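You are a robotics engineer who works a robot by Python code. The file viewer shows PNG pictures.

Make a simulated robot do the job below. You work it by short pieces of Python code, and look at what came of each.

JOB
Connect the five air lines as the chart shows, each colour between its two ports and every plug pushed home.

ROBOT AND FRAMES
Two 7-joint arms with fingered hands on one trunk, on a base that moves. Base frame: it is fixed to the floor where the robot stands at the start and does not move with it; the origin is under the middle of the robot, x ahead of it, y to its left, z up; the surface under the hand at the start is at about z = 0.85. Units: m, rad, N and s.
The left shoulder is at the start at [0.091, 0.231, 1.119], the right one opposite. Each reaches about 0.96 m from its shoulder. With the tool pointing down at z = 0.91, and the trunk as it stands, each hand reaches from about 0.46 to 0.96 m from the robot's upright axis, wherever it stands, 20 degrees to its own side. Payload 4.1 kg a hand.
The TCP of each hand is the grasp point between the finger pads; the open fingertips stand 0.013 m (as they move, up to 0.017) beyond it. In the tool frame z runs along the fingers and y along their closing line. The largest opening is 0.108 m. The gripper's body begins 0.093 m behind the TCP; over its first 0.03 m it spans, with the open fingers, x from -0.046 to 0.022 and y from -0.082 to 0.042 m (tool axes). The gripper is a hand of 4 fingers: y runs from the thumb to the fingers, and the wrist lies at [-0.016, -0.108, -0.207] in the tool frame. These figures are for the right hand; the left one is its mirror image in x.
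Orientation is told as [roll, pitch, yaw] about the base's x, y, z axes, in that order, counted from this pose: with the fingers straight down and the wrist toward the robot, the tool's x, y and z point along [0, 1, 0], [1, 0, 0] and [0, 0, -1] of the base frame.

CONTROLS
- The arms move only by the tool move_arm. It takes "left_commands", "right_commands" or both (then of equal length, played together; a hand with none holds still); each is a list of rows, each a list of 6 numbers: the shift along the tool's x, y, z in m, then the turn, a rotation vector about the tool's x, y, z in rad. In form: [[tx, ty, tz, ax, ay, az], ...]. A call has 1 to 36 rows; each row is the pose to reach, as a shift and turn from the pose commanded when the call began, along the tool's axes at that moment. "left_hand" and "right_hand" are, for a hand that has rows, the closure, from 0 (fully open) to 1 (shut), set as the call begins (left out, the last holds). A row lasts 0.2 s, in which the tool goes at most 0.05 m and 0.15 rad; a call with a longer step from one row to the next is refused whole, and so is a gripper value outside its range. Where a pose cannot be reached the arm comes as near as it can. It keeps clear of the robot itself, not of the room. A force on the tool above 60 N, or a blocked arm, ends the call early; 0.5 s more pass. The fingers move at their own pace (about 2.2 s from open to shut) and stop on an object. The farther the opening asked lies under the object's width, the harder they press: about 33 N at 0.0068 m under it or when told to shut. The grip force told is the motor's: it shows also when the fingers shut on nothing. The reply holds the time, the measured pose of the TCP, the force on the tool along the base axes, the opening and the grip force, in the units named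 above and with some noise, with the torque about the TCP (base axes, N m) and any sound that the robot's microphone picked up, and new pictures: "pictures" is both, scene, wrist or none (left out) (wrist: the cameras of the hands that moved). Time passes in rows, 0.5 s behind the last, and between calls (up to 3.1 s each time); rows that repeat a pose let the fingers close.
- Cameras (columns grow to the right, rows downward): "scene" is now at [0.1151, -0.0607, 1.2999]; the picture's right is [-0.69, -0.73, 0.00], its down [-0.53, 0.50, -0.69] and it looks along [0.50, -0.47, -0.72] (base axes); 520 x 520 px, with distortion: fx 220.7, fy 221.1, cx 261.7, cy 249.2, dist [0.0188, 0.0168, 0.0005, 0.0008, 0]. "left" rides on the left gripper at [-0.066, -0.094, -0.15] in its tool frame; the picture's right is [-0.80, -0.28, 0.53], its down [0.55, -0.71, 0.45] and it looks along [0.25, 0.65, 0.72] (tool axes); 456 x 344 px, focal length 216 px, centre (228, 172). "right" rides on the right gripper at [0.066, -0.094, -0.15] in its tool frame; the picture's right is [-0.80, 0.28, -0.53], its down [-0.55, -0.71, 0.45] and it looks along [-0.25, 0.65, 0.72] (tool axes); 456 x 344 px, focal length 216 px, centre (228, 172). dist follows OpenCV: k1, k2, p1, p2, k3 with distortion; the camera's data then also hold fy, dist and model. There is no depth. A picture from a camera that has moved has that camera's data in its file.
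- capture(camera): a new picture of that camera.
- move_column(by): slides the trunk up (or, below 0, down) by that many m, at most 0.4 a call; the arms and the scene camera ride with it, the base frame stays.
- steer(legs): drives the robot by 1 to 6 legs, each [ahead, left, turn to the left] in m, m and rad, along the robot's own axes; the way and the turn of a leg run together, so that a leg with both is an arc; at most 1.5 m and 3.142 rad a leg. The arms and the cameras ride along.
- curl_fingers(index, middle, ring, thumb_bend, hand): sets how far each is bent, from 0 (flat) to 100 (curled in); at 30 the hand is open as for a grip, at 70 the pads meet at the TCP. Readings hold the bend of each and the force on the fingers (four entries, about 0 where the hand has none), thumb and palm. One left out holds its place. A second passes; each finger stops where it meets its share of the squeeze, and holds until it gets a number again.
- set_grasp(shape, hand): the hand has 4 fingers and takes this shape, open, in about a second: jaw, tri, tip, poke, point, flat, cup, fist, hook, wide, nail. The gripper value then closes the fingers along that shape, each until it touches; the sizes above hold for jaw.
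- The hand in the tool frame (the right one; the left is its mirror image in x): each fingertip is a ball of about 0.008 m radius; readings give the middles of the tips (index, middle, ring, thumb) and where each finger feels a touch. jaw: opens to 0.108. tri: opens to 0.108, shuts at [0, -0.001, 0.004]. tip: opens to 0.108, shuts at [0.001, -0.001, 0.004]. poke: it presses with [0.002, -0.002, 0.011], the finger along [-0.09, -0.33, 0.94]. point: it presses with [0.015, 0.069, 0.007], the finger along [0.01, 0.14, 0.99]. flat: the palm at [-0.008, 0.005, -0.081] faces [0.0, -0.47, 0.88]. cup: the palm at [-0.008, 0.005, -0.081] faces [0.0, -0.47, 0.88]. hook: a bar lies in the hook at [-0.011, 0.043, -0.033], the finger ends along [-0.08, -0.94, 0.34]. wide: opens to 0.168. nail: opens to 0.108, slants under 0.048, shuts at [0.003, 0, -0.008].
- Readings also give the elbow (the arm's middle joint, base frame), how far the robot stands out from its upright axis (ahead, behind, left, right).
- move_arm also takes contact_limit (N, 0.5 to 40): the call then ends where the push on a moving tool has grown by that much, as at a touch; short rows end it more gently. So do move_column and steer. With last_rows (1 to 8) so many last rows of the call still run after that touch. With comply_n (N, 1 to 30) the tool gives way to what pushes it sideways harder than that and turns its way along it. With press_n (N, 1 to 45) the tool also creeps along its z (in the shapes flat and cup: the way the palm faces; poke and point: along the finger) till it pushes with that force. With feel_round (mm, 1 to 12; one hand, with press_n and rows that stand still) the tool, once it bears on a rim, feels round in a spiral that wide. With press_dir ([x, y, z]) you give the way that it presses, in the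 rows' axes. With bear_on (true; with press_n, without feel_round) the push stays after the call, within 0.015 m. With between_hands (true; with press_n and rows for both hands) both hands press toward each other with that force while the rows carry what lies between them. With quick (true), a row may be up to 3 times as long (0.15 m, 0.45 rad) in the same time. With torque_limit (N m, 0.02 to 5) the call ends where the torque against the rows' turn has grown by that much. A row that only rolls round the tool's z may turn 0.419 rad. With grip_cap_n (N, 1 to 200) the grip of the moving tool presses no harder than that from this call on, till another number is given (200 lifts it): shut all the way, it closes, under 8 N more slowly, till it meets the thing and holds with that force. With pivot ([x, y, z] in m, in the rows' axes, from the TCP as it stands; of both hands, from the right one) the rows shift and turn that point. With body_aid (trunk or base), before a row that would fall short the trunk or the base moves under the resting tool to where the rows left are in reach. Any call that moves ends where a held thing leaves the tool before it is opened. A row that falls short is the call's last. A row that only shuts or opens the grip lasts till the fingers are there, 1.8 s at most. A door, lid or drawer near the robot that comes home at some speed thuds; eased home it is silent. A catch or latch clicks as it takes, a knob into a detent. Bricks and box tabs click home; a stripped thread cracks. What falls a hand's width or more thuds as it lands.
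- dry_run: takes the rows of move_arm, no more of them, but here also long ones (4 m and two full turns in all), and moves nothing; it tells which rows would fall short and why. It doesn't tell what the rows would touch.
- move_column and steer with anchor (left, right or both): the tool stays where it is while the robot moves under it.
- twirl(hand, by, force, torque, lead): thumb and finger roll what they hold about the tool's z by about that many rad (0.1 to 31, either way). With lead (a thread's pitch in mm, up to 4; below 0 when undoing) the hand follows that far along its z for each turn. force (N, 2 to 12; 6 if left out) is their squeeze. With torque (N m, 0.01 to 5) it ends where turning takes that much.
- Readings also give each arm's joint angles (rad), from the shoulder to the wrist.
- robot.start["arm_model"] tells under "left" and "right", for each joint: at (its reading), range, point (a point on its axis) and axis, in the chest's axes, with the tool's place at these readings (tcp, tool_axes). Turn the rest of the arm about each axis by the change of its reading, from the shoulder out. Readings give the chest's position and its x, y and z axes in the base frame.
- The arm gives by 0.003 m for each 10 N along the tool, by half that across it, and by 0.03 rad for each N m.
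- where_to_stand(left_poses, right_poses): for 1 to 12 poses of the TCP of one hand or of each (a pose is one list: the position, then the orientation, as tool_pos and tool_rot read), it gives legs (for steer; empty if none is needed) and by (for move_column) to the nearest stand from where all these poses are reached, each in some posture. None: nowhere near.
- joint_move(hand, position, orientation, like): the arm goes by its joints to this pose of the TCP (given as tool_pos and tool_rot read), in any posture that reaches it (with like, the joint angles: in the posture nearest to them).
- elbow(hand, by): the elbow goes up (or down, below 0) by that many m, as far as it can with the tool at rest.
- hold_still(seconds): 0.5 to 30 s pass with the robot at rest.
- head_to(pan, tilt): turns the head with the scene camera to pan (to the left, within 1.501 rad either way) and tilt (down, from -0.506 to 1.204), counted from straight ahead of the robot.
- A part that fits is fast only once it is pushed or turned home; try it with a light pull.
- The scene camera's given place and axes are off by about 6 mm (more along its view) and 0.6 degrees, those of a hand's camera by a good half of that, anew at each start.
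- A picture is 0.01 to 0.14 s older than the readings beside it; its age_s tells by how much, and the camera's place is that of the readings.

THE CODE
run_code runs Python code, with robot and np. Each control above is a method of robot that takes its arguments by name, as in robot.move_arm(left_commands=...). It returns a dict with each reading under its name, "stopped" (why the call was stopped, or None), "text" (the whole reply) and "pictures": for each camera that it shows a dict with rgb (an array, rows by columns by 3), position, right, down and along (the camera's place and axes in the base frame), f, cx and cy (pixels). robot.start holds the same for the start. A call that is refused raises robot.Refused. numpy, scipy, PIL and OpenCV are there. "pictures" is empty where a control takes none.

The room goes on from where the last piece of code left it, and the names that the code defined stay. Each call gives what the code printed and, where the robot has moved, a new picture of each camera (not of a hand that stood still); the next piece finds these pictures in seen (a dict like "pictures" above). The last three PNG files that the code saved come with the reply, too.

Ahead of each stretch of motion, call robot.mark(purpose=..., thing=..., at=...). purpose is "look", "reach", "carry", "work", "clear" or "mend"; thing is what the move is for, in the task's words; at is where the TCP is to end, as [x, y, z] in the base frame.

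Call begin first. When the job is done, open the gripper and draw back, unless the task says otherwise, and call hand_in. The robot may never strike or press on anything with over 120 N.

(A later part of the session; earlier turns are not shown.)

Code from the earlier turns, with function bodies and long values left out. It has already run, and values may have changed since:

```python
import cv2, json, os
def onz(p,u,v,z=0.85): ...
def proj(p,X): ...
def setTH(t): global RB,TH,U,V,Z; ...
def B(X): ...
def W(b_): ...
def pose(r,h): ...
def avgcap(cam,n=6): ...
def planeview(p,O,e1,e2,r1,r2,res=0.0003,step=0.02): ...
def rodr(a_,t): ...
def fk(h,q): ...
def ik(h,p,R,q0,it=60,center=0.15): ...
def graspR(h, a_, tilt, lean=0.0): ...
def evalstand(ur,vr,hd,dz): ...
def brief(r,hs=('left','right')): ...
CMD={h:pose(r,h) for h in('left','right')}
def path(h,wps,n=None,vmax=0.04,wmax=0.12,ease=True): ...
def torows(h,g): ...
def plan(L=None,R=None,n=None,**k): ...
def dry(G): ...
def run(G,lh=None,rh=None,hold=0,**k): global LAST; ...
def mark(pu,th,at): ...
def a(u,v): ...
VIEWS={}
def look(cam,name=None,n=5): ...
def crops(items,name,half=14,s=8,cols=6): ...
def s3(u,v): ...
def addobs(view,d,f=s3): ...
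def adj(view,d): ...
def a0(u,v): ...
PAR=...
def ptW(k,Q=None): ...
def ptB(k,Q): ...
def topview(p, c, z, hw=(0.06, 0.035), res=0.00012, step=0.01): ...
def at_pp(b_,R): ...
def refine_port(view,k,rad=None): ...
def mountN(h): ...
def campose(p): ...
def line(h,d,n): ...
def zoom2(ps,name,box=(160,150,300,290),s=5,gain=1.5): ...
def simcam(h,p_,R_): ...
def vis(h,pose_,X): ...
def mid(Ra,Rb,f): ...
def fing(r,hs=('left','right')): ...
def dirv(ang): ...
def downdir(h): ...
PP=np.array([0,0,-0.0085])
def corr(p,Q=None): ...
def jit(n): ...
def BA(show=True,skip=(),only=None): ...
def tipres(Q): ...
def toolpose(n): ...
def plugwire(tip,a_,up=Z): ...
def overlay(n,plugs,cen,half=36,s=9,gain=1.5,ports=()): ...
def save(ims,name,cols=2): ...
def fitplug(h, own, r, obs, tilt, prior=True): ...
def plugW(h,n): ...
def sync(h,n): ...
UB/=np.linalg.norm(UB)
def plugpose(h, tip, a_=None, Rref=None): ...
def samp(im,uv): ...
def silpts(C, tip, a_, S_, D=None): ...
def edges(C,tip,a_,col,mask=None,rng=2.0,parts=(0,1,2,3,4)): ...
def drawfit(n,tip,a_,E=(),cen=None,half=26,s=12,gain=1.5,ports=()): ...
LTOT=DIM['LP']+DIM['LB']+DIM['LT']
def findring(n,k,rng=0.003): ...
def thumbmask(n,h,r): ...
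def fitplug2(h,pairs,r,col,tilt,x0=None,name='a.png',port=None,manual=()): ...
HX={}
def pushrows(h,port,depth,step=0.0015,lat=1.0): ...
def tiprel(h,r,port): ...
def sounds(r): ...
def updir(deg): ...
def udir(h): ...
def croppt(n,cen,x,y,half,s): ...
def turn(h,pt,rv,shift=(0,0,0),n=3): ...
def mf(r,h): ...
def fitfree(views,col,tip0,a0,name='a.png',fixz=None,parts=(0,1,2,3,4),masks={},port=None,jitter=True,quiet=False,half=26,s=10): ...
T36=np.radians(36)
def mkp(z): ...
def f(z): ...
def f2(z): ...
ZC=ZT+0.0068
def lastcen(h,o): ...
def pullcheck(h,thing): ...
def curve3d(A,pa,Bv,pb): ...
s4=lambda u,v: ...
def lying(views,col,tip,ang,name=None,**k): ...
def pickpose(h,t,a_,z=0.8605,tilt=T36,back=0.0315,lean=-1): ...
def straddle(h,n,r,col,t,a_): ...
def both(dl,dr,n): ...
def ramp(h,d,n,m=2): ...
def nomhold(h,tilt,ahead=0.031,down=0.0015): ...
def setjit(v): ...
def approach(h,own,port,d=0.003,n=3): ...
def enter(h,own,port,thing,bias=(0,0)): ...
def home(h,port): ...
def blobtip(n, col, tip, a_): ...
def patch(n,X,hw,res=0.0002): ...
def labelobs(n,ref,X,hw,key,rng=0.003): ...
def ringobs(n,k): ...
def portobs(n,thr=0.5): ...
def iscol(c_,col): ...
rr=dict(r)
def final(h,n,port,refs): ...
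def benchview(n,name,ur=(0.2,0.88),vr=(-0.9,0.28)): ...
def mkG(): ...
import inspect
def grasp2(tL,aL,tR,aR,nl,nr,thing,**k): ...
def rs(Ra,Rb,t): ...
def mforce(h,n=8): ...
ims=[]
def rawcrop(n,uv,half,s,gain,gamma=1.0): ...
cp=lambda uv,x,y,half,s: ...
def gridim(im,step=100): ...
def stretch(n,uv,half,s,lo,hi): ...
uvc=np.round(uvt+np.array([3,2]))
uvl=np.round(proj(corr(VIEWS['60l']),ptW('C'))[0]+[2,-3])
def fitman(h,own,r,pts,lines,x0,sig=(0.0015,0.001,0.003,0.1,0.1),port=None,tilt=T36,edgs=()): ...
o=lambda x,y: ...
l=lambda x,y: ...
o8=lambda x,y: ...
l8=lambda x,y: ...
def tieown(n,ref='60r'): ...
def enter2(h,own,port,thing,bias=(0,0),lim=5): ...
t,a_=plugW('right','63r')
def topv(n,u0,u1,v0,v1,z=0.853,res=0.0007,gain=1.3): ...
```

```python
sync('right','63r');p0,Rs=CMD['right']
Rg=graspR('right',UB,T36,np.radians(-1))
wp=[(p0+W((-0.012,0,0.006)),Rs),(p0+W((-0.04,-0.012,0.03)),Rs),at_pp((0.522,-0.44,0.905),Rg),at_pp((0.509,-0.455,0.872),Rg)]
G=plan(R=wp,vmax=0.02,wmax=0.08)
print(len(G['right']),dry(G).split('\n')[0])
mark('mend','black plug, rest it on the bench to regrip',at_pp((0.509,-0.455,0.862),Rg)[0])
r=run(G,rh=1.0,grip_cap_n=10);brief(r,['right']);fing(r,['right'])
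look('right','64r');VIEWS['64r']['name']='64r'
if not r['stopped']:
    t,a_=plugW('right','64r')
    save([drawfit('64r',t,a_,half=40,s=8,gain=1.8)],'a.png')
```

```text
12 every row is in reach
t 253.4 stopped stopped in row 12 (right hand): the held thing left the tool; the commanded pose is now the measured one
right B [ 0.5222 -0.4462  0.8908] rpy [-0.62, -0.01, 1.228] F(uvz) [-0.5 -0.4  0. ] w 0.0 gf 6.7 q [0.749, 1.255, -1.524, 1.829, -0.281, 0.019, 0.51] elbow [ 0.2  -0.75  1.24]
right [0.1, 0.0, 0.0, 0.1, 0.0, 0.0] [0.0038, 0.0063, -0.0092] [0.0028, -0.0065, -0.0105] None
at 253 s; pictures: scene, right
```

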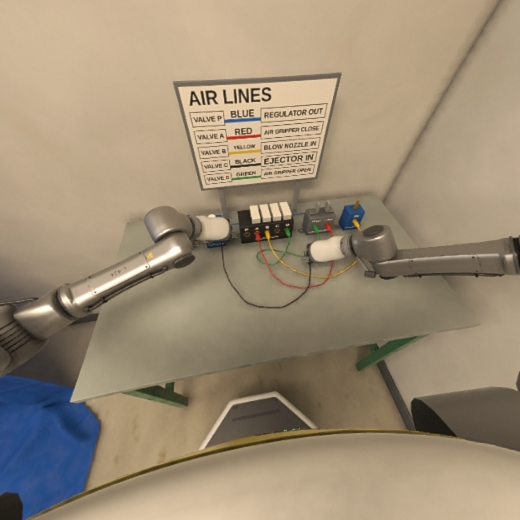

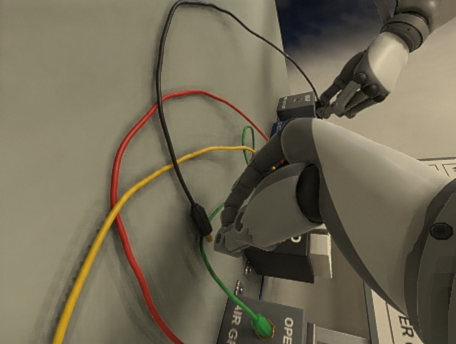

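```python
print(sounds(r))
look('right','64r',n=8);look('left','64l',n=8);look('scene','64s')
for n in('64l','64r','64s'):VIEWS[n]['name']=n
print(setjit('64l'),setjit('64r'))
C=corr(VIEWS['64r'])
tp=onz(C,(211,241),ZC);rr=onz(C,(193,204),ZC);print(B(tp),B(rr))
a0=(tp-rr)/np.linalg.norm(tp-rr)
t,a_,ims=fitfree(['64r'],'black',tp,a0,fixz=ZC,name=None,half=40,s=8)
ims.append(drawfit('64l',t,a_,half=20,s=16))
save(ims,'a.png',2)
save([topv('64r',0.42,0.62,-0.55,-0.35,z=0.855,res=0.0003),topv('64l',0.42,0.62,-0.55,-0.35,z=0.855,res=0.0003)],'b.png',2)
```

```text
[]
['EJ'] ['OPEN']
Traceback (most recent call last):
  File "code119", line 6, in <module>
    tp=onz(C,(211,241),ZC);rr=onz(C,(193,204),ZC);print(B(tp),B(rr))
  File "code2", line 12, in onz
    o,d=ray(p,u,v); return o+d*(z-o[2])/d[2]
        ~~~^^^^^^^
  File "code2", line 8, in ray
    x,y=(u-p['cx'])/p['f'],(v-p['cy'])/p['f']
         ~^~~~~~~~
TypeError: unsupported operand type(s) for -: 'tuple' and 'float'
at 253 s; pictures: none, as the robot has not moved
```

```python
tp=onz(C,211,241,ZC);rr=onz(C,193,204,ZC);print(B(tp),B(rr))
a0=(tp-rr)/np.linalg.norm(tp-rr)
t,a_,ims=fitfree(['64r'],'black',tp,a0,fixz=ZC,name=None,half=40,s=8)
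ims.append(drawfit('64l',t,a_,half=20,s=16))
save(ims,'a.png',2)
save([topv('64r',0.42,0.62,-0.55,-0.35,z=0.855,res=0.0003),topv('64l',0.42,0.62,-0.55,-0.35,z=0.855,res=0.0003)],'b.png',2)
```

```text
[ 0.563  -0.4514  0.8571] [ 0.5116 -0.4422  0.8571]
tip [ 0.5587 -0.4519  0.8571] a [ 0.977 -0.215  0.   ] yaw -12.4 n [44] rms 0.37
at 253 s; pictures: a.png, b.png
```

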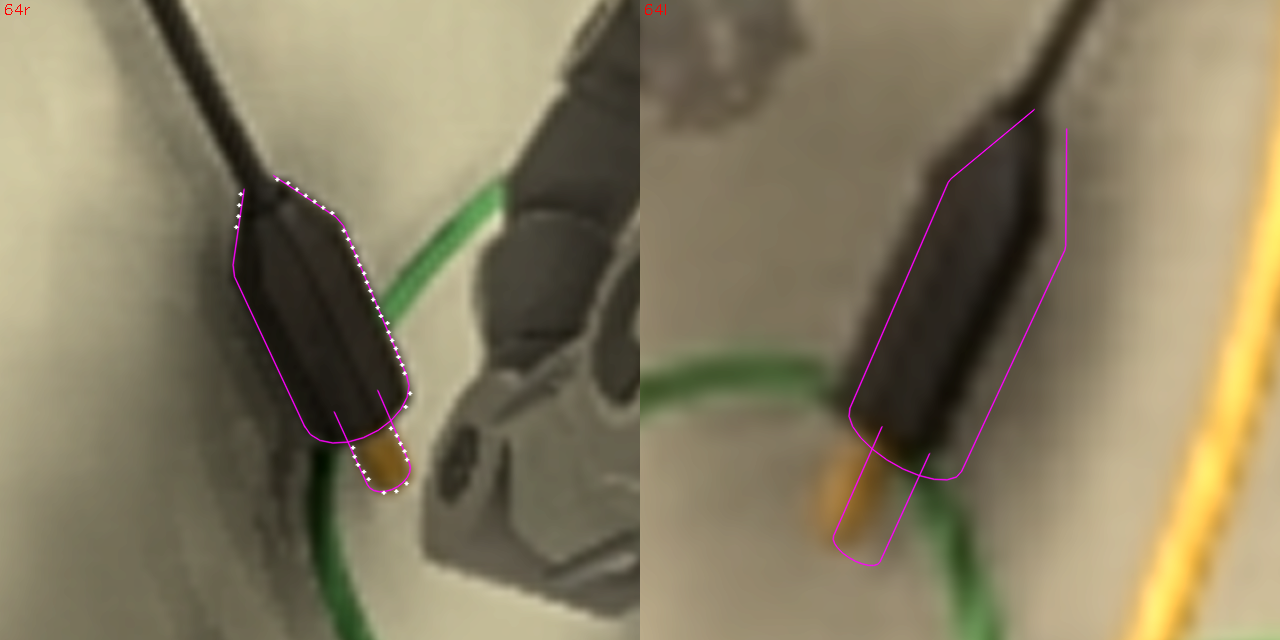

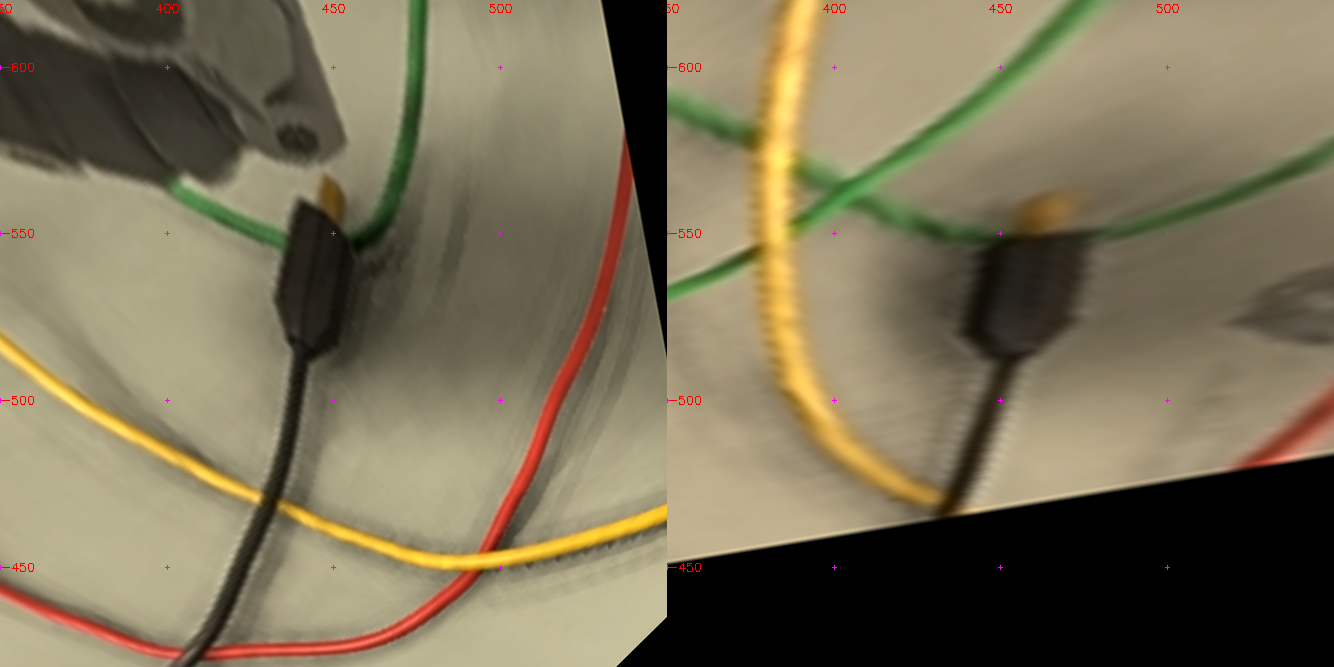

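```python
for k in('C','P','EJ'):
    o_=findring('64l',k);print(k,o_[1:] if o_ else None)
for k in('OPEN','CLOSE','OUT'):
    o_=findring('64r',k);print(k,o_[1:] if o_ else None)
Cl=corr(VIEWS['64l']);oC=findring('64l','C');dl=proj(Cl,ptW('C'))[0]-oC[0];print(dl)
VIEWS['64x']=dict(VIEWS['64l']);VIEWS['64x']['rgb']=cv2.warpAffine(VIEWS['64l']['rgb'],np.float32([[1,0,dl[0]],[0,1,dl[1]]]),(456,344),flags=cv2.INTER_CUBIC);VIEWS['64x']['name']='64x'
for i in range(3):PAR[f'j64x_{i}']=PAR[f'j64l_{i}']
keep={k:v for k,v in PAR.items() if k.startswith('j64')}
src=inspect.getsource(fitfree).replace('def fitfree','def fitfree2').replace("        for i in range(3):PAR[f'j{v}_{i}']=0.\n","")
exec(src)
t2,a2,ims=fitfree2(['64r','64x'],'black',t,a_,name='a.png',half=25,s=12,jitter=False)
```

```text
C (0.07667180150747299, array([-0.2, -1.4]))
P (0.4936053156852722, array([-1.2,  0.4]))
EJ (0.6912615895271301, array([-0.2,  0.2]))
OPEN (0.5167490243911743, array([0., 0.]))
CLOSE None
OUT (0.17303110659122467, array([ 3., -1.]))
[-0.7213 -0.0301]
tip [ 0.5557 -0.454   0.8597] a [ 0.977 -0.214  0.005] yaw -12.3 n [47, 39] rms 0.66
at 253 s; pictures: a.png
```

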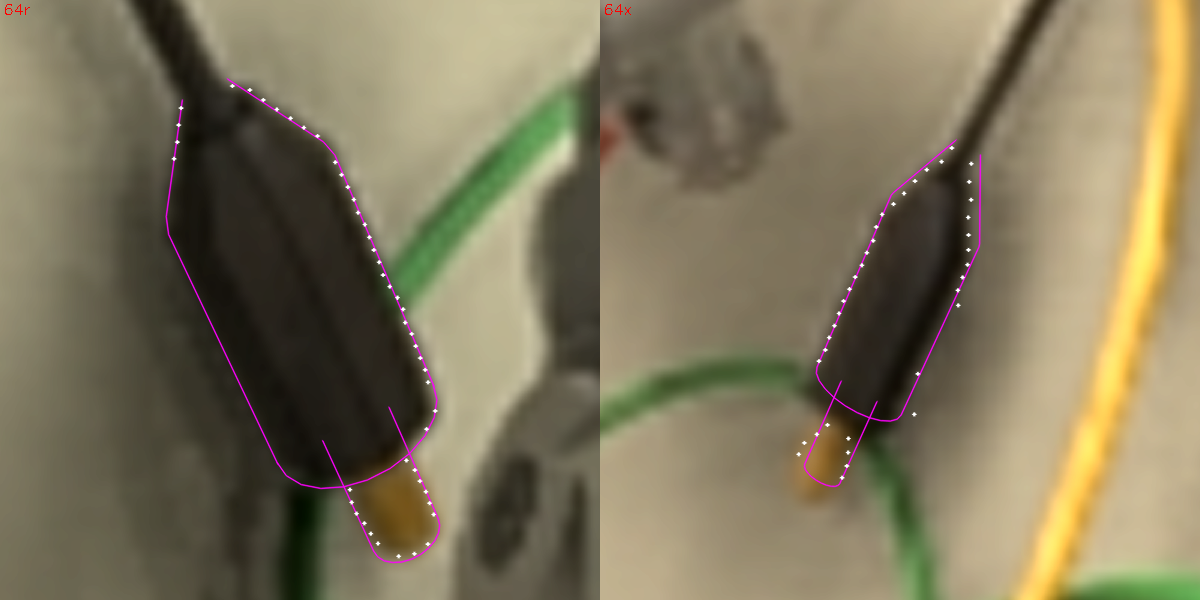

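```python
def grasp1(h,t,a_,view,thing,purpose='reach',back=0.0315,**k):
    sync(h,view);g=pickpose(h,t,a_,z=0.8615,back=back,**k);K=h[0].upper();kh=h[0]+'h'
    G=plan(**{K:[(g[0]+0.016*Z,g[1]),g]},vmax=0.009,wmax=0.06)
    print(len(G[h]),dry(G).split('\n')[0])
    mark(purpose,thing,g[0])
    r=run(G,**{kh:0.76});brief(r,[h]);fing(r,[h])
    if r['stopped']: return r
    r=run(line(h,(0,0,0),5),press_n=3);brief(r,[h]);fing(r,[h])
    r=run(line(h,(0,0,0),5),**{kh:1.0},grip_cap_n=8,press_n=3);fing(r,[h])
    mark('carry',thing,CMD[h][0]+0.016*Z)
    r=run(line(h,(0,0,0.016),2));brief(r,[h]);fing(r,[h])
    return r
r=grasp1('right',t,a_,'64r','black plug, grip anew',purpose='mend')
nomhold('right',T36,0.032,0.0022)
look('right','65r',n=8);look('left','65l',n=8)
for n in('65l','65r'):VIEWS[n]['name']=n
fitplug2('right',[('65r','65l')],r,'black',T36,x0=HX['right'])
```

```text
6 every row is in reach
t 255.1 stopped None
right B [ 0.5355 -0.4464  0.8555] rpy [-0.63, -0.023, 1.005] F(uvz) [-0.8 -0.2 -0.2] w 0.0253 gf 0.0 q [0.602, 1.15, -1.396, 1.799, -0.295, -0.197, 0.562] elbow [ 0.19 -0.74  1.19]
right [0.1, 0.0, 0.0, 0.0, 0.0, 0.1] [0.0014, 0.0211, -0.0068] [-0.0001, -0.0209, -0.009] None
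t 256.6 stopped None
right B [ 0.5359 -0.4459  0.8544] rpy [-0.63, -0.02, 1.004] F(uvz) [-0.1 -0.4  3.1] w 0.0259 gf 0.1 q [0.602, 1.145, -1.396, 1.791, -0.293, -0.194, 0.56] elbow [ 0.19 -0.74  1.19]
right [0.4, 0.1, 0.0, 0.0, 2.3, 0.0] [0.0011, 0.0204, -0.0085] [-0.0001, -0.0209, -0.009] [[0.0048, 0.0172, 0.0015], None, None, [0.0046, -0.017, -0.0006]]
right [8.7, 0.0, 0.0, 0.0, 8.0, 0.0] [0.0032, 0.0132, -0.0085] [0.0019, -0.0124, -0.0094] [[0.0033, 0.0082, -0.0066], None, None, [0.0023, -0.005, -0.0084]]
t 259.1 stopped None
right B [ 0.5351 -0.446   0.8685] rpy [-0.63, -0.021, 1.004] F(uvz) [-0.5  0.1  0. ] w 0.0102 gf 3.7 q [0.635, 1.176, -1.419, 1.834, -0.272, -0.209, 0.567] elbow [ 0.2  -0.75  1.21]
right [3.3, 0.0, 0.0, 0.1, 3.4, 0.0] [0.0017, 0.0133, -0.0081] [0.0011, -0.0136, -0.0088] [[0.0018, 0.0081, -0.008], None, None, [0.0015, -0.006, -0.0082]]
right ahead,y,down [28.5  0.3  2. ] yaw,pitchdown [-1.  -1.5] ± [1.1 0.7] tipB [ 0.5573 -0.4518  0.874 ] aB [ 0.973 -0.23   0.029]
{'65r': ([0.4, -0.0, 0.2], ['OPEN']), '65l': ([0.1, 0.8, -0.9], ['EJ', 'P'])}
at 259 s; pictures: scene, right, a.png
```

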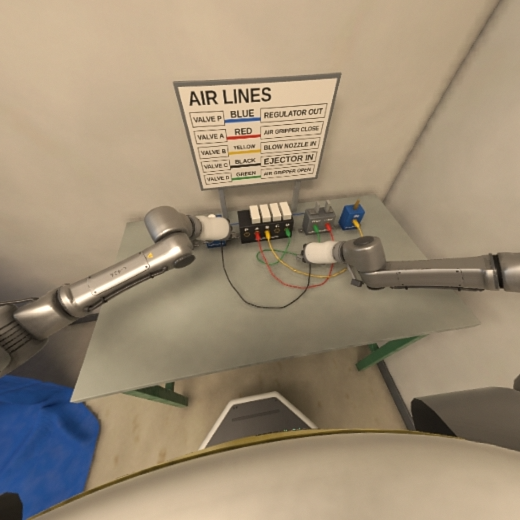

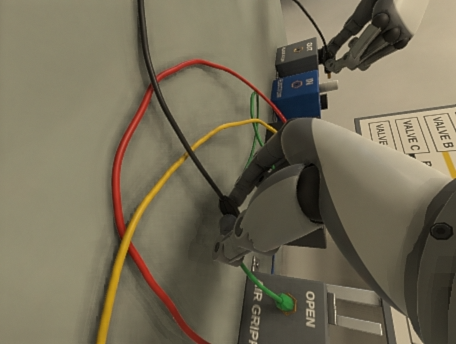

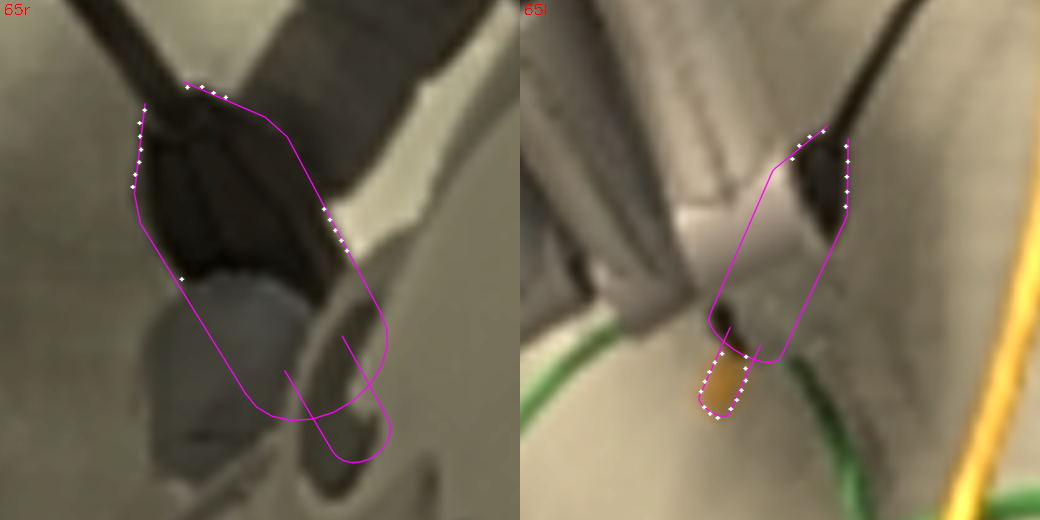

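```python
sync('right','65r')
RRf=graspR('right',UB,T36,np.radians(4.5))
gR=plugpose('right',ptW('C')-0.009*UB,Rref=RRf)
G=plan(R=[at_pp((0.533,-0.437,0.888),rs(CMD['right'][1],gR[1],0.4)),at_pp((0.538,-0.42,0.898),gR[1])],n=6)
mark('carry','black line to valve C',gR[0])
r=run(G,rh=1.0,grip_cap_n=10);brief(r,['right']);fing(r,['right'])
look('right','66r',n=8);look('left','66l',n=8)
for n in('66l','66r'):VIEWS[n]['name']=n
fitplug2('right',[('66r','66l')],r,'black',T36,x0=HX['right'])
```

```text
t 261.6 stopped None
right B [ 0.5443 -0.4176  0.8912] rpy [-0.598, 0.078, 1.238] F(uvz) [-0.7 -0.7  0.3] w 0.0107 gf 4.1 q [1.004, 1.18, -1.785, 1.843, -0.145, -0.106, 0.483] elbow [ 0.26 -0.73  1.27]
right [3.7, 0.1, 0.1, 0.0, 3.7, 0.0] [0.0032, 0.0131, -0.0082] [0.0011, -0.0136, -0.0088] [[0.0031, 0.0088, -0.0078], None, None, [0.0009, -0.0059, -0.0085]]
right ahead,y,down [30.1  1.1  2.1] yaw,pitchdown [-1.8 -2.4] ± [1.8 1.4] tipB [ 0.5664 -0.418   0.8947] aB [ 1.    -0.013  0.011]
{'66r': ([0.3, 0.0, 0.3], []), '66l': ([0.1, 0.8, -0.8], ['EJ', 'P'])}
at 262 s; pictures: scene, right, a.png
```

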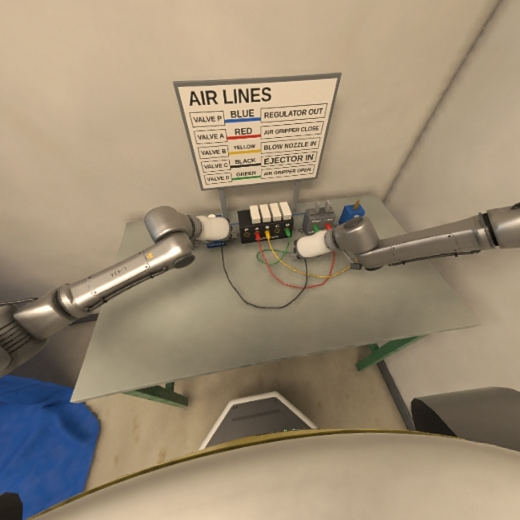

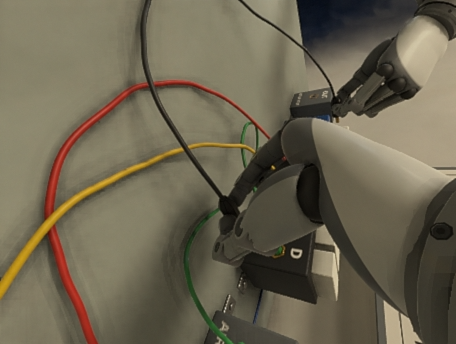

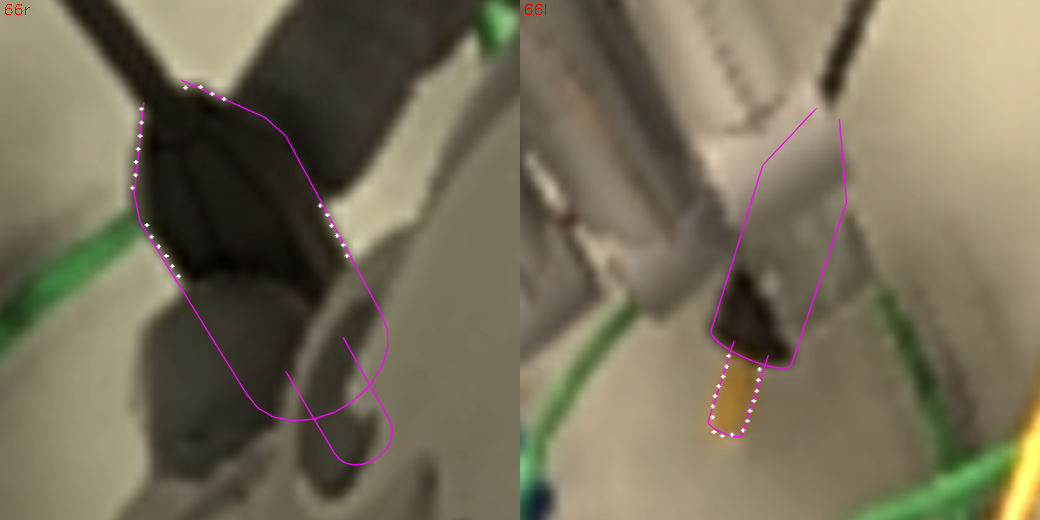

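```python
fitplug2('right',[('65r','65l'),('66r','66l')],r,'black',T36,x0=HX['right'],name=None)
sync('right','66r')
gR=plugpose('right',ptW('C')-0.005*UB,Rref=RRf);ppR=B(gR[0]+gR[1]@PP);print(ppR)
off=W((-0.008,0,0.007))
G=plan(R=[at_pp((0.555,-0.395,0.925),gR[1]),at_pp((0.588,ppR[1]-0.003,0.928),gR[1]),(gR[0]+off,gR[1])],vmax=0.02)
G['right']+=[(gR[0]+0.35*off,gR[1]),gR]
mark('carry','black line to valve C',gR[0])
r=run(G,rh=1.0,grip_cap_n=20,hold=2);brief(r,['right']);fing(r,['right']);print(mf(r,'right'))
look('left','67l',n=12);look('right','67r',n=12)
for n in('67l','67r'):VIEWS[n]['name']=n
setjit('67l');tieown('67r')
t,a_=plugW('right','67r');print((B(t-ptW('C'))*1000).round(1),B(a_).round(3))
uvc=np.round(proj(corr(VIEWS['67r']),t-0.04*a_)[0]+[3,2])
save([gridim(stretch('67r',uvc,20,20,8,65)),gridim(stretch('67l',uvl,10,40,10,100))],'a.png',2)
save([drawfit('67r',t,a_,half=25,s=12,gain=3.5,ports=['C']),drawfit('67l',t,a_,half=25,s=12,gain=2.2,ports=['C','B'],cen=t-0.015*a_)],'b.png')
```

```text
right ahead,y,down [29.5  0.8  1.8] yaw,pitchdown [-1.  -1.8] ± [0.9 0.6] tipB [ 0.5661 -0.4178  0.8947] aB [ 1.     0.    -0.002]
{'65r': ([0.2, -0.0, 0.3], ['OPEN']), '65l': ([0.4, 0.7, -1.1], ['EJ', 'P']), '66r': ([0.6, 0.1, 0.3], []), '66l': ([-0.0, 0.8, -0.8], ['EJ', 'P'])}
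[ 0.6198 -0.3513  0.9048]
t 264.3 stopped None
right B [ 0.6242 -0.351   0.8983] rpy [-0.605, 0.079, 1.237] F(uvz) [0.5 0.4 0.6] w 0.0089 gf 8.6 q [1.182, 0.963, -1.874, 1.651, 0.005, -0.094, 0.508] elbow [ 0.34 -0.66  1.27]
right [7.9, 0.0, 0.0, 0.0, 8.0, 0.0] [0.0017, 0.0127, -0.007] [0.002, -0.0119, -0.0089] [[0.0023, 0.0079, -0.008], None, None, [0.0005, -0.0059, -0.0078]]
[0.  0.1 0.1]
67r lD 1.0 -2.6 1.6
['D', 'lD'] [np.float64(-0.2), np.float64(2.4), np.float64(-1.1)]
[-4.9  0.1  0.2] [ 1.    -0.001  0.006]
at 264 s; pictures: scene, right, a.png, b.png
```

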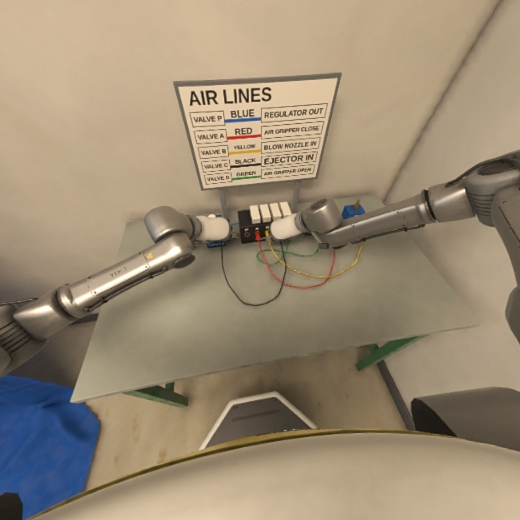

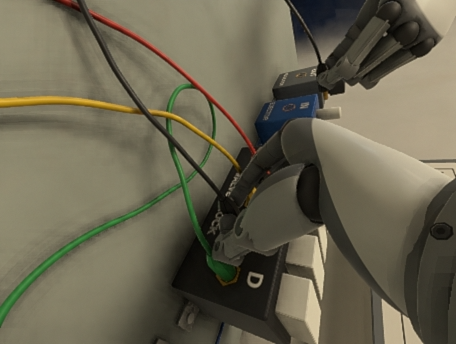

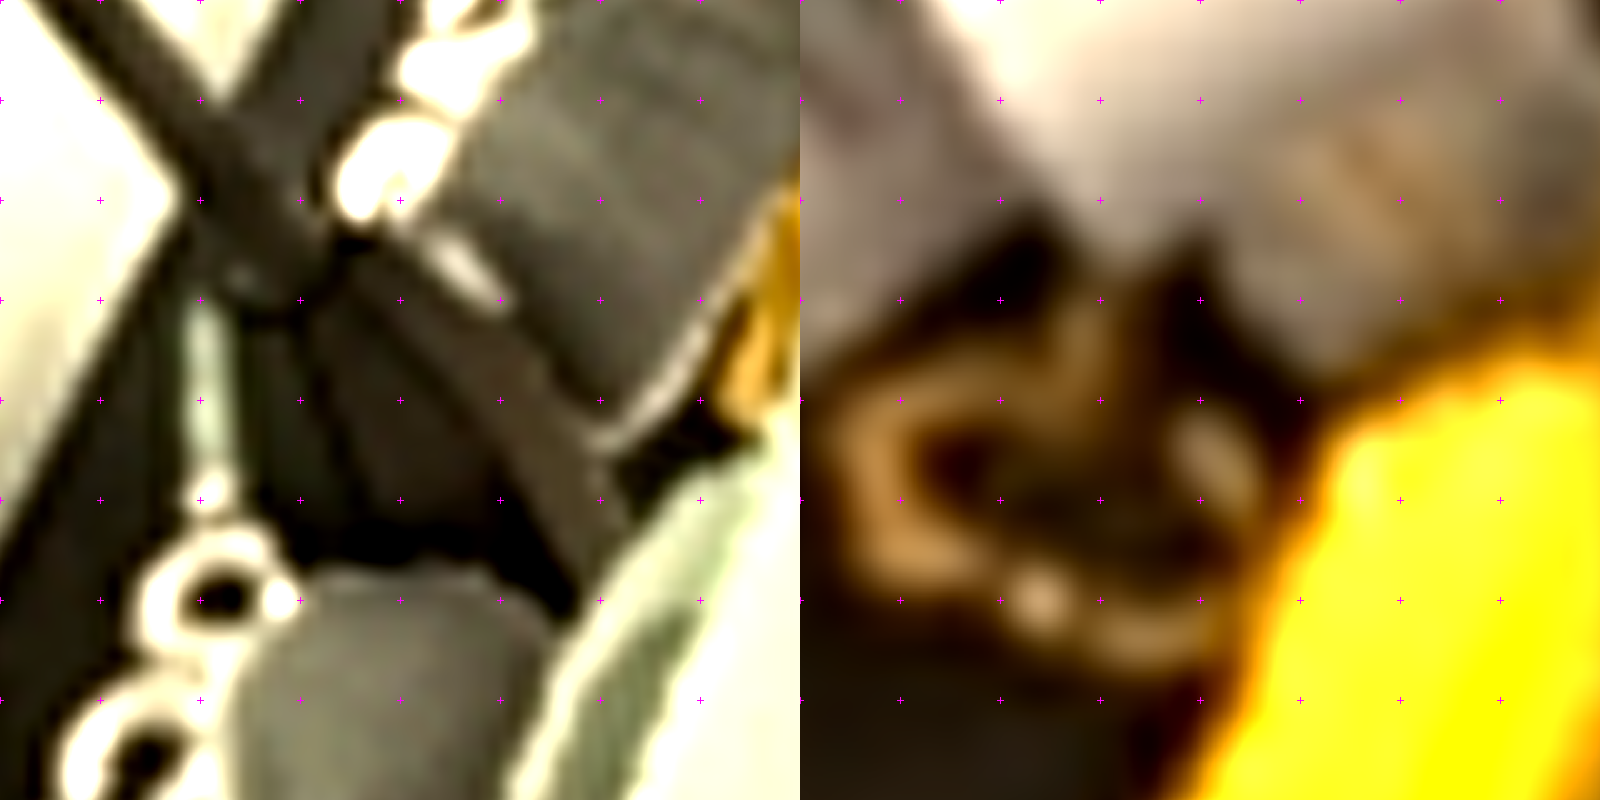

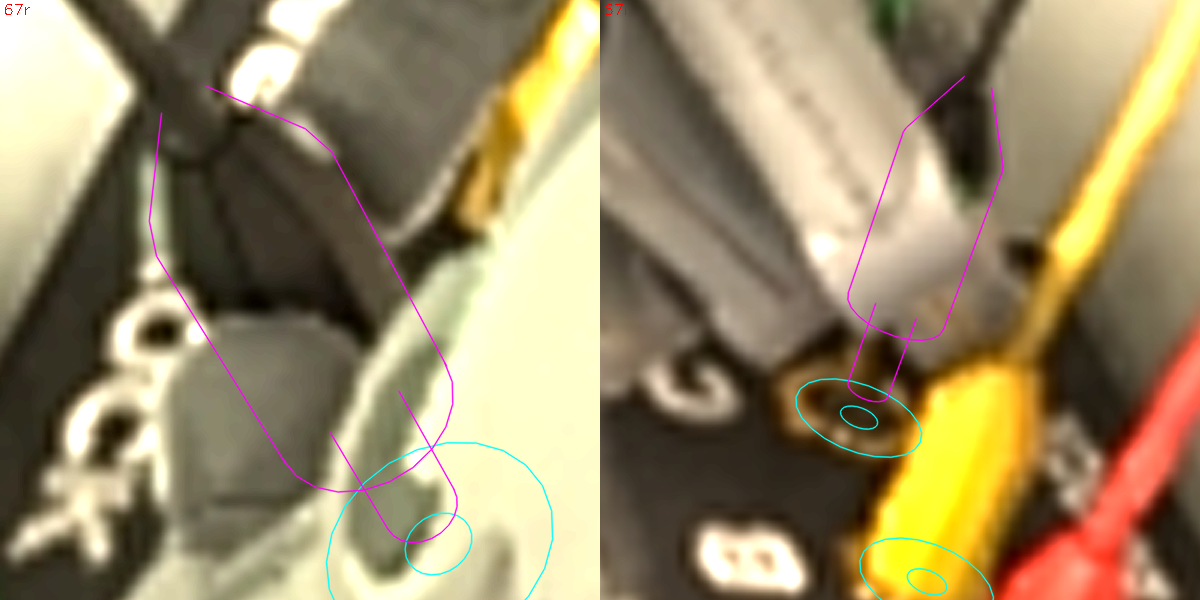

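```python
dl=proj(corr(VIEWS['67l']),ptW('C'))[0]-l(1065,505)
x0=HX['right'].copy()
t,a_=fitman('right','67r',r,[('67r',LTOT,o(272,245),0.5)],[('67l',l(1110,300)+dl,0.3),('67l',l(1070,420)+dl,0.3)],x0,sig=(0.001,0.0008,0.001,0.03,0.03),port='C',
  edgs=[('67r',2,o(235,320),0.4),('67r',2,o(238,430),0.4),('67r',2,o(380,245),0.4),('67r',2,o(490,325),0.4),('67r',1,o(585,440),0.4),('67r',1,o(625,520),0.4)])
save([drawfit('67r',t,a_,half=25,s=12,gain=3.5,ports=['C']),drawfit('67r',t,a_,half=50,s=6,gain=2.5,ports=['C','D'],cen=ptW('D'))],'b.png')
```

```text
ahead,y,down [31.3 -0.1  1.4] yaw,pitchdown [-2.3 -2.8] aB [ 0.999 -0.022  0.025] res [ 1.7 -1.1 -0.4 -0.8 -0.6  1.3  1.1 -0.2  0.3 -0.1  1.7  0.8 -2.8  0.5  0.1]
tip - port [-2.7 -0.8  0.9] ± [0.5 0.6 0.4]
at 264 s; pictures: b.png
```

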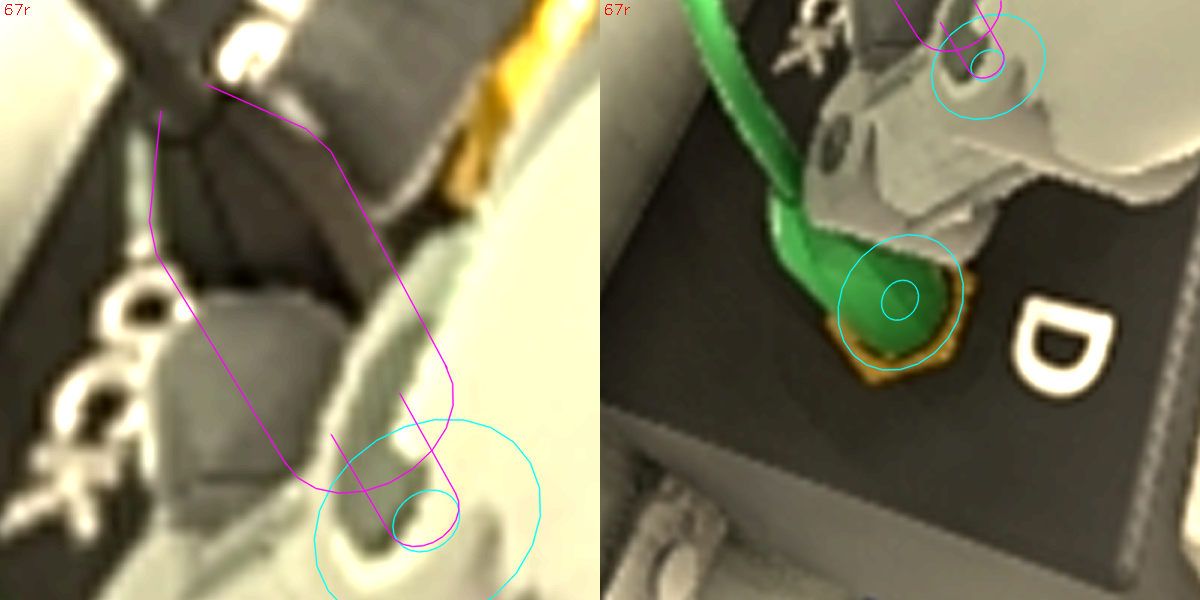

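```python
r,dep=enter2('right','67r','C','black plug into valve C',bias=(-0.0002,-0.0001))
look('left','68l',n=10);look('right','68r',n=10)
for n in('68l','68r'):VIEWS[n]['name']=n
setjit('68l');tieown('68r')
t,a_=plugW('right','68r');print((B(t-ptW('C'))*1000).round(1),B(a_).round(3))
save([gridim(stretch('68r',uvc,40,10,8,100)),gridim(stretch('68l',uvl+[3,-8],20,20,10,140))],'a.png',2)
```

```text
correction [-0.   0.6 -1. ]
t 266.6 stopped stopped in row 9 (right hand): the force on the tool changed by as much as was asked; the commanded pose now lies on the row's line, as far along as the tool got
right B [ 0.6288 -0.3496  0.8979] rpy [-0.604, 0.079, 1.235] F(uvz) [-0.4 -0.3  0.4] w 0.0088 gf 19.3 q [1.187, 0.956, -1.878, 1.634, 0.012, -0.086, 0.508] elbow [ 0.33 -0.66  1.28]
right [18.1, 0.0, 0.1, 0.1, 18.8, 0.0] [0.0047, 0.012, -0.0073] [0.002, -0.0119, -0.0089] [[0.0052, 0.0088, -0.0078], None, None, [0.0026, -0.0061, -0.0083]]
depth mm 1.5 []
68r lD 1.0 -0.4 -0.8
['D', 'lD'] [np.float64(0.3), np.float64(0.4), np.float64(0.7)]
[ 2.  -0.4  0.9] [ 0.999 -0.023  0.027]
at 267 s; pictures: scene, right, a.png
```

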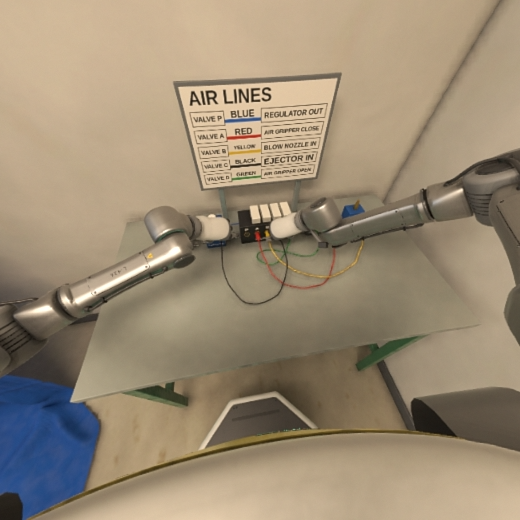

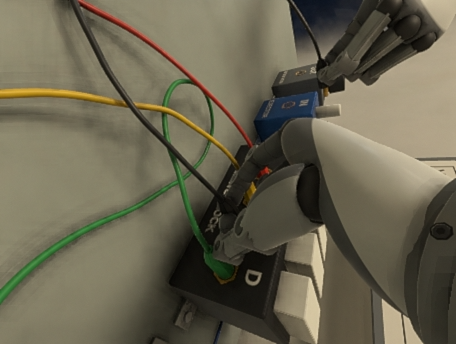

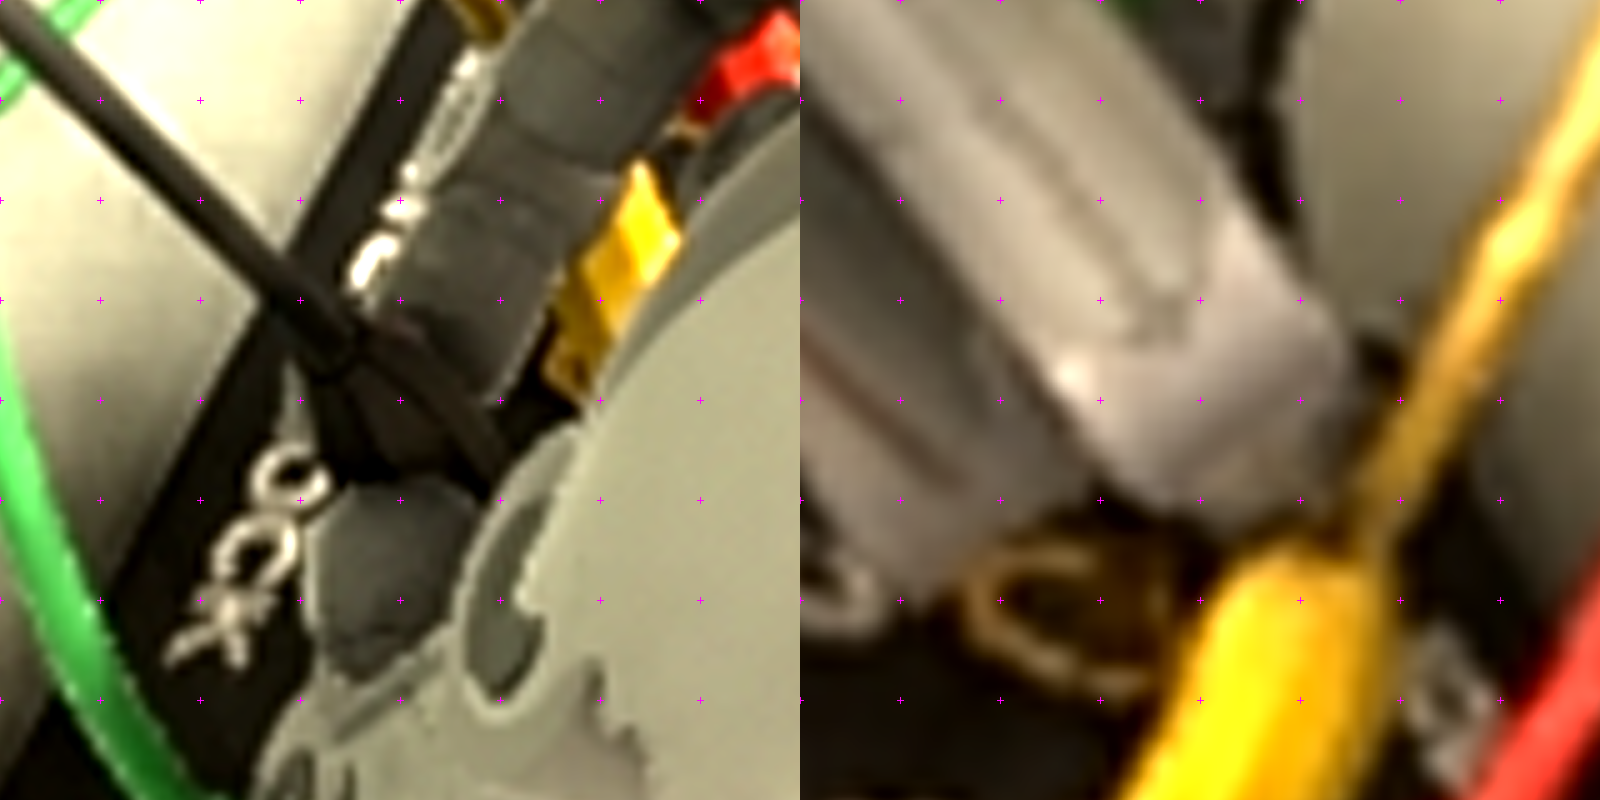

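```python
sync('right','68r')
mark('work','black plug into valve C',CMD['right'][0]+0.005*UB)
u0=pose(r,'right')[0]@UB
r=run(line('right',(0,0,0),6),press_n=4,press_dir=udir('right'));brief(r,['right']);fing(r,['right'])
print(mf(r,'right'),'torque',B(r['right_wrist_torque']).round(3),'moved',round((pose(r,'right')[0]@UB-u0)*1000,1),sounds(r))
print(r['text'][r['text'].find('right_tool_pos'):][:1200])
look('left','69l',n=10);look('right','69r',n=10)
for n in('69l','69r'):VIEWS[n]['name']=n
setjit('69l');tieown('69r')
t,a_=plugW('right','69r');print((B(t-ptW('C'))*1000).round(1),B(a_).round(3))
save([gridim(stretch('69r',uvc,40,10,8,100)),gridim(stretch('69l',uvl+[3,-8],20,20,10,140))],'a.png',2)
```

```text
t 268.3 stopped None
right B [ 0.6285 -0.3515  0.8968] rpy [-0.603, 0.079, 1.242] F(uvz) [-5.7 -1.5  2. ] w 0.0075 gf 19.7 q [1.185, 0.953, -1.878, 1.628, 0.014, -0.079, 0.504] elbow [ 0.34 -0.66  1.28]
right [24.7, 0.1, 0.0, 0.1, 22.1, 0.0] [0.0028, 0.013, -0.0082] [0.002, -0.0119, -0.0089] [[0.0009, 0.0077, -0.0062], None, None, [0.0, -0.0056, -0.0069]]
[-3.8 -1.2  2.6] torque [ 0.022 -0.003  0.04 ] moved -0.3 []
right_tool_pos: [0.4704, -0.5453, 0.8968]
right_tool_rot: [-0.603, 0.079, 1.242]
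right_wrist_force: [-5.9, 0.6, 2.0]
right_mean force: [-3.94, 0.15, 2.57]
right_wrist_torque: [0.02, -0.01, 0.04]
right_width: 0.0075
right_grip_force: 19.7
right_shape: nail
right_bend: [72.0, 100.0, 100.0, 25.0]
right_finger forces: [24.7, 0.1, 0.0, 0.1, 22.1, 0.0]
right_fingertips: [[0.0028, 0.013, -0.0082], [-0.0093, -0.0018, -0.0627], [-0.028, -0.0036, -0.0702], [0.002, -0.0119, -0.0089]]
right_touch: [[0.0009, 0.0077, -0.0062], -, -, [0.0, -0.0056, -0.0069]]
right_joint angles: [1.185, 0.953, -1.878, 1.628, 0.014, -0.079, 0.504]
right_elbow: [0.0928, -0.7321, 1.2784]
right joints allow a turn about the tool's z of: [2.618, -4.538]
trunk travel left (down, up): [-0.831, 0.109]
robot x, y, heading: [-0.0999, -0.151, -0.363]
stands out: [0.692, 0.289, 0.494, 0.559]
chest position: [-0.0981, -0.1551, 1.3238]
chest axes: [[0.9351, -0.3544, -0.0033], [0.3544, 0.9351, 0.0006], [0.0028, -0.0017, 1.0]]
head pan, tilt: [-0.148, 0.901]
69r lD 1.0 -1.0 1.2000000000000002
['D', 'lD'] [np.float64(-0.2), np.float64(0.9), np.float64(-0.9)]
[ 1.7 -0.1  0.3] [ 0.999 -0.02   0.025]
at 268 s; pictures: scene, a.png
```

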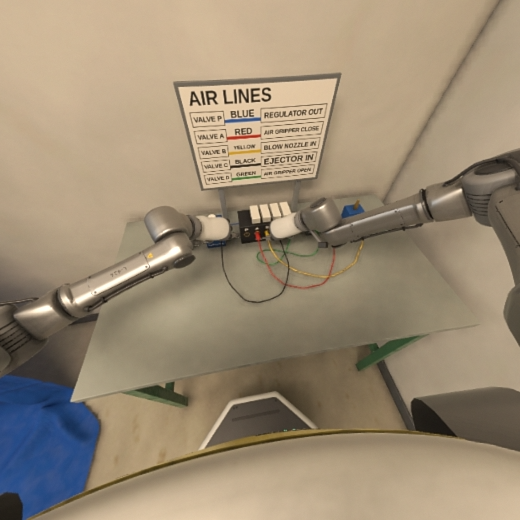

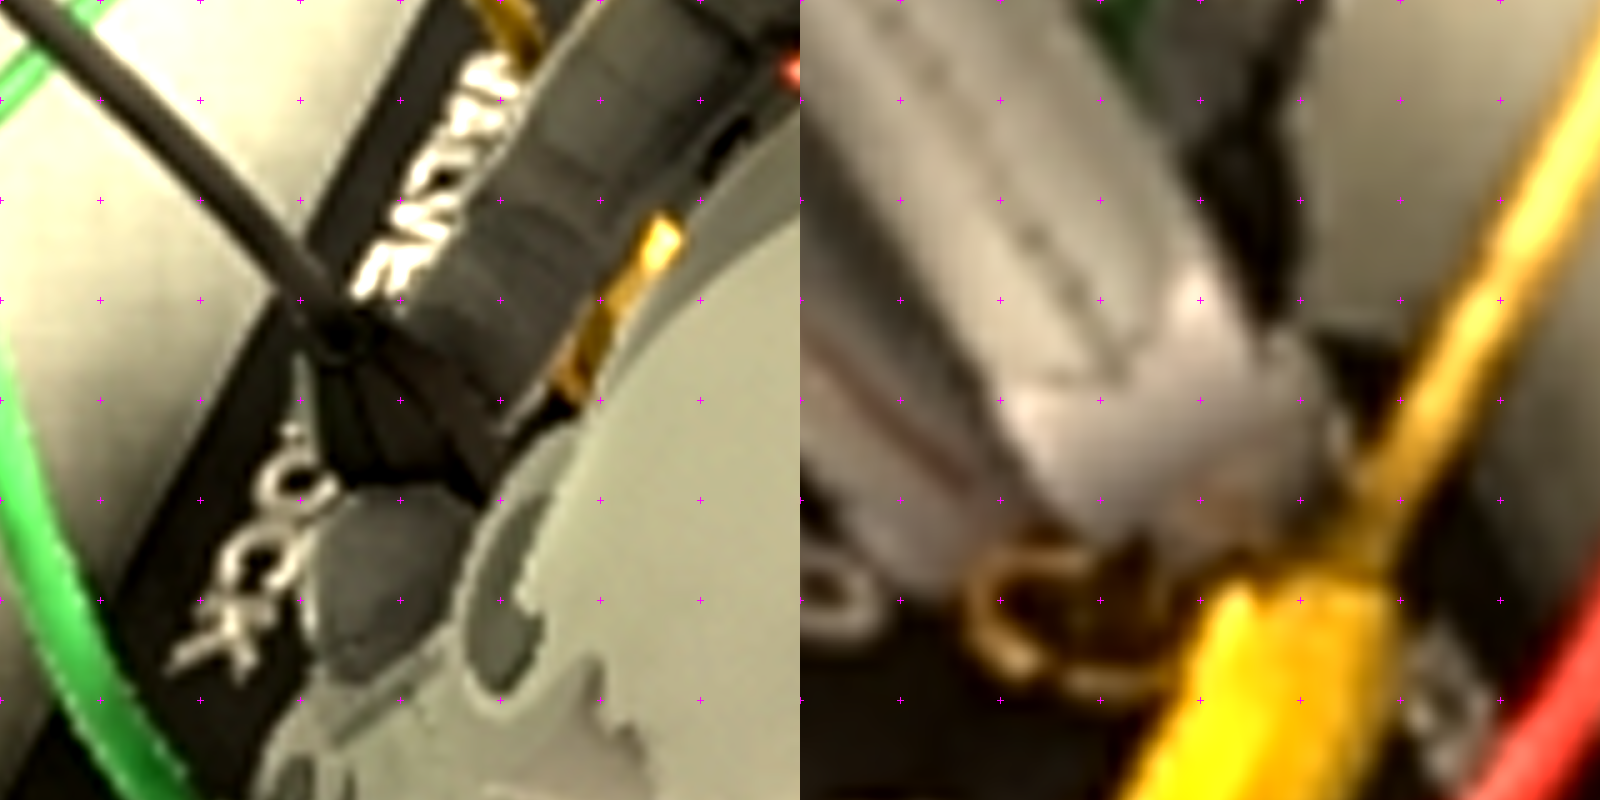

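```python
fitplug2('right',[('65r','65l'),('66r','66l')],dict(right_fingertips=[[0.0025,0.0131,-0.0082],0,0,[0.0011,-0.0136,-0.0088]]) if False else r,'black',T36,x0=np.array([0.03,0,0.002,0,0]),name=None)
sync('right','69r');p0,Rs=CMD['right']
ah=dirv(np.radians(-8)) if False else (np.cos(np.radians(-8))*U+np.sin(np.radians(-8))*V)
Rg=graspR('right',ah,T36,np.radians(-1))
gs=plugpose('right',W((0.538,-0.456,ZC+0.005)),a_=ah,Rref=Rg)
wp=[(p0+W((-0.012,0,0.006)),Rs),(p0+W((-0.04,-0.012,0.03)),Rs),(gs[0]+W((0.012,0.012,0.035)),gs[1]),gs]
G=plan(R=wp,vmax=0.022,wmax=0.08)
print(len(G['right']),dry(G).split('\n')[0])
mark('mend','black plug, rest it on the bench to shift the pinch back',gs[0]-0.005*Z)
r=run(G);brief(r,['right']);fing(r,['right'])
if not r['stopped']:
    r=run(line('right',(0,0,-0.007),4),contact_limit=2);brief(r,['right']);fing(r,['right'])
look('right','70r',n=8);VIEWS['70r']['name']='70r'
t,a_=plugW('right','70r');print(B(t),B(a_))
save([drawfit('70r',t,a_,half=40,s=8,gain=1.8)],'a.png')
```

```text
right ahead,y,down [29.9  0.   1.8] yaw,pitchdown [-1.1 -1.7] ± [0.9 0.6] tipB [ 0.5662 -0.4179  0.8946] aB [ 1.    -0.002 -0.002]
{'65r': ([0.2, -0.0, 0.3], ['OPEN']), '65l': ([0.5, 0.7, -1.2], ['EJ', 'P']), '66r': ([0.6, 0.0, 0.4], []), '66l': ([0.0, 0.8, -0.8], ['EJ', 'P'])}
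11 every row is in reach
t 271.0 stopped None
right B [ 0.5176 -0.453   0.8563] rpy [-0.6, -0.014, 1.103] F(uvz) [-0.6 -0.5 -0.2] w 0.0079 gf 9.2 q [0.627, 1.203, -1.44, 1.815, -0.243, -0.093, 0.485] elbow [ 0.19 -0.75  1.21]
right [9.3, 0.0, 0.0, 0.0, 9.3, 0.0] [0.0024, 0.0114, -0.0067] [0.0014, -0.0112, -0.009] [[0.0032, 0.0072, -0.0065], None, None, [0.0015, -0.0063, -0.008]]
t 272.2 stopped stopped in row 4 (right hand): the force on the tool changed by as much as was asked; the commanded pose now lies on the row's line, as far along as the tool got
right B [ 0.5172 -0.4528  0.8541] rpy [-0.598, -0.012, 1.101] F(uvz) [ 0.3 -0.6 -0.4] w 0.0082 gf 10.7 q [0.621, 1.197, -1.438, 1.808, -0.243, -0.091, 0.483] elbow [ 0.19 -0.75  1.21]
right [11.6, 0.0, 0.1, 0.0, 11.2, 0.0] [0.0022, 0.012, -0.0066] [0.0014, -0.0112, -0.009] [[0.0012, 0.0071, -0.007], None, None, [0.0017, -0.0054, -0.0075]]
[ 0.5398 -0.4561  0.8578] [ 0.9906 -0.1371  0.0002]
at 272 s; pictures: scene, right, a.png
```

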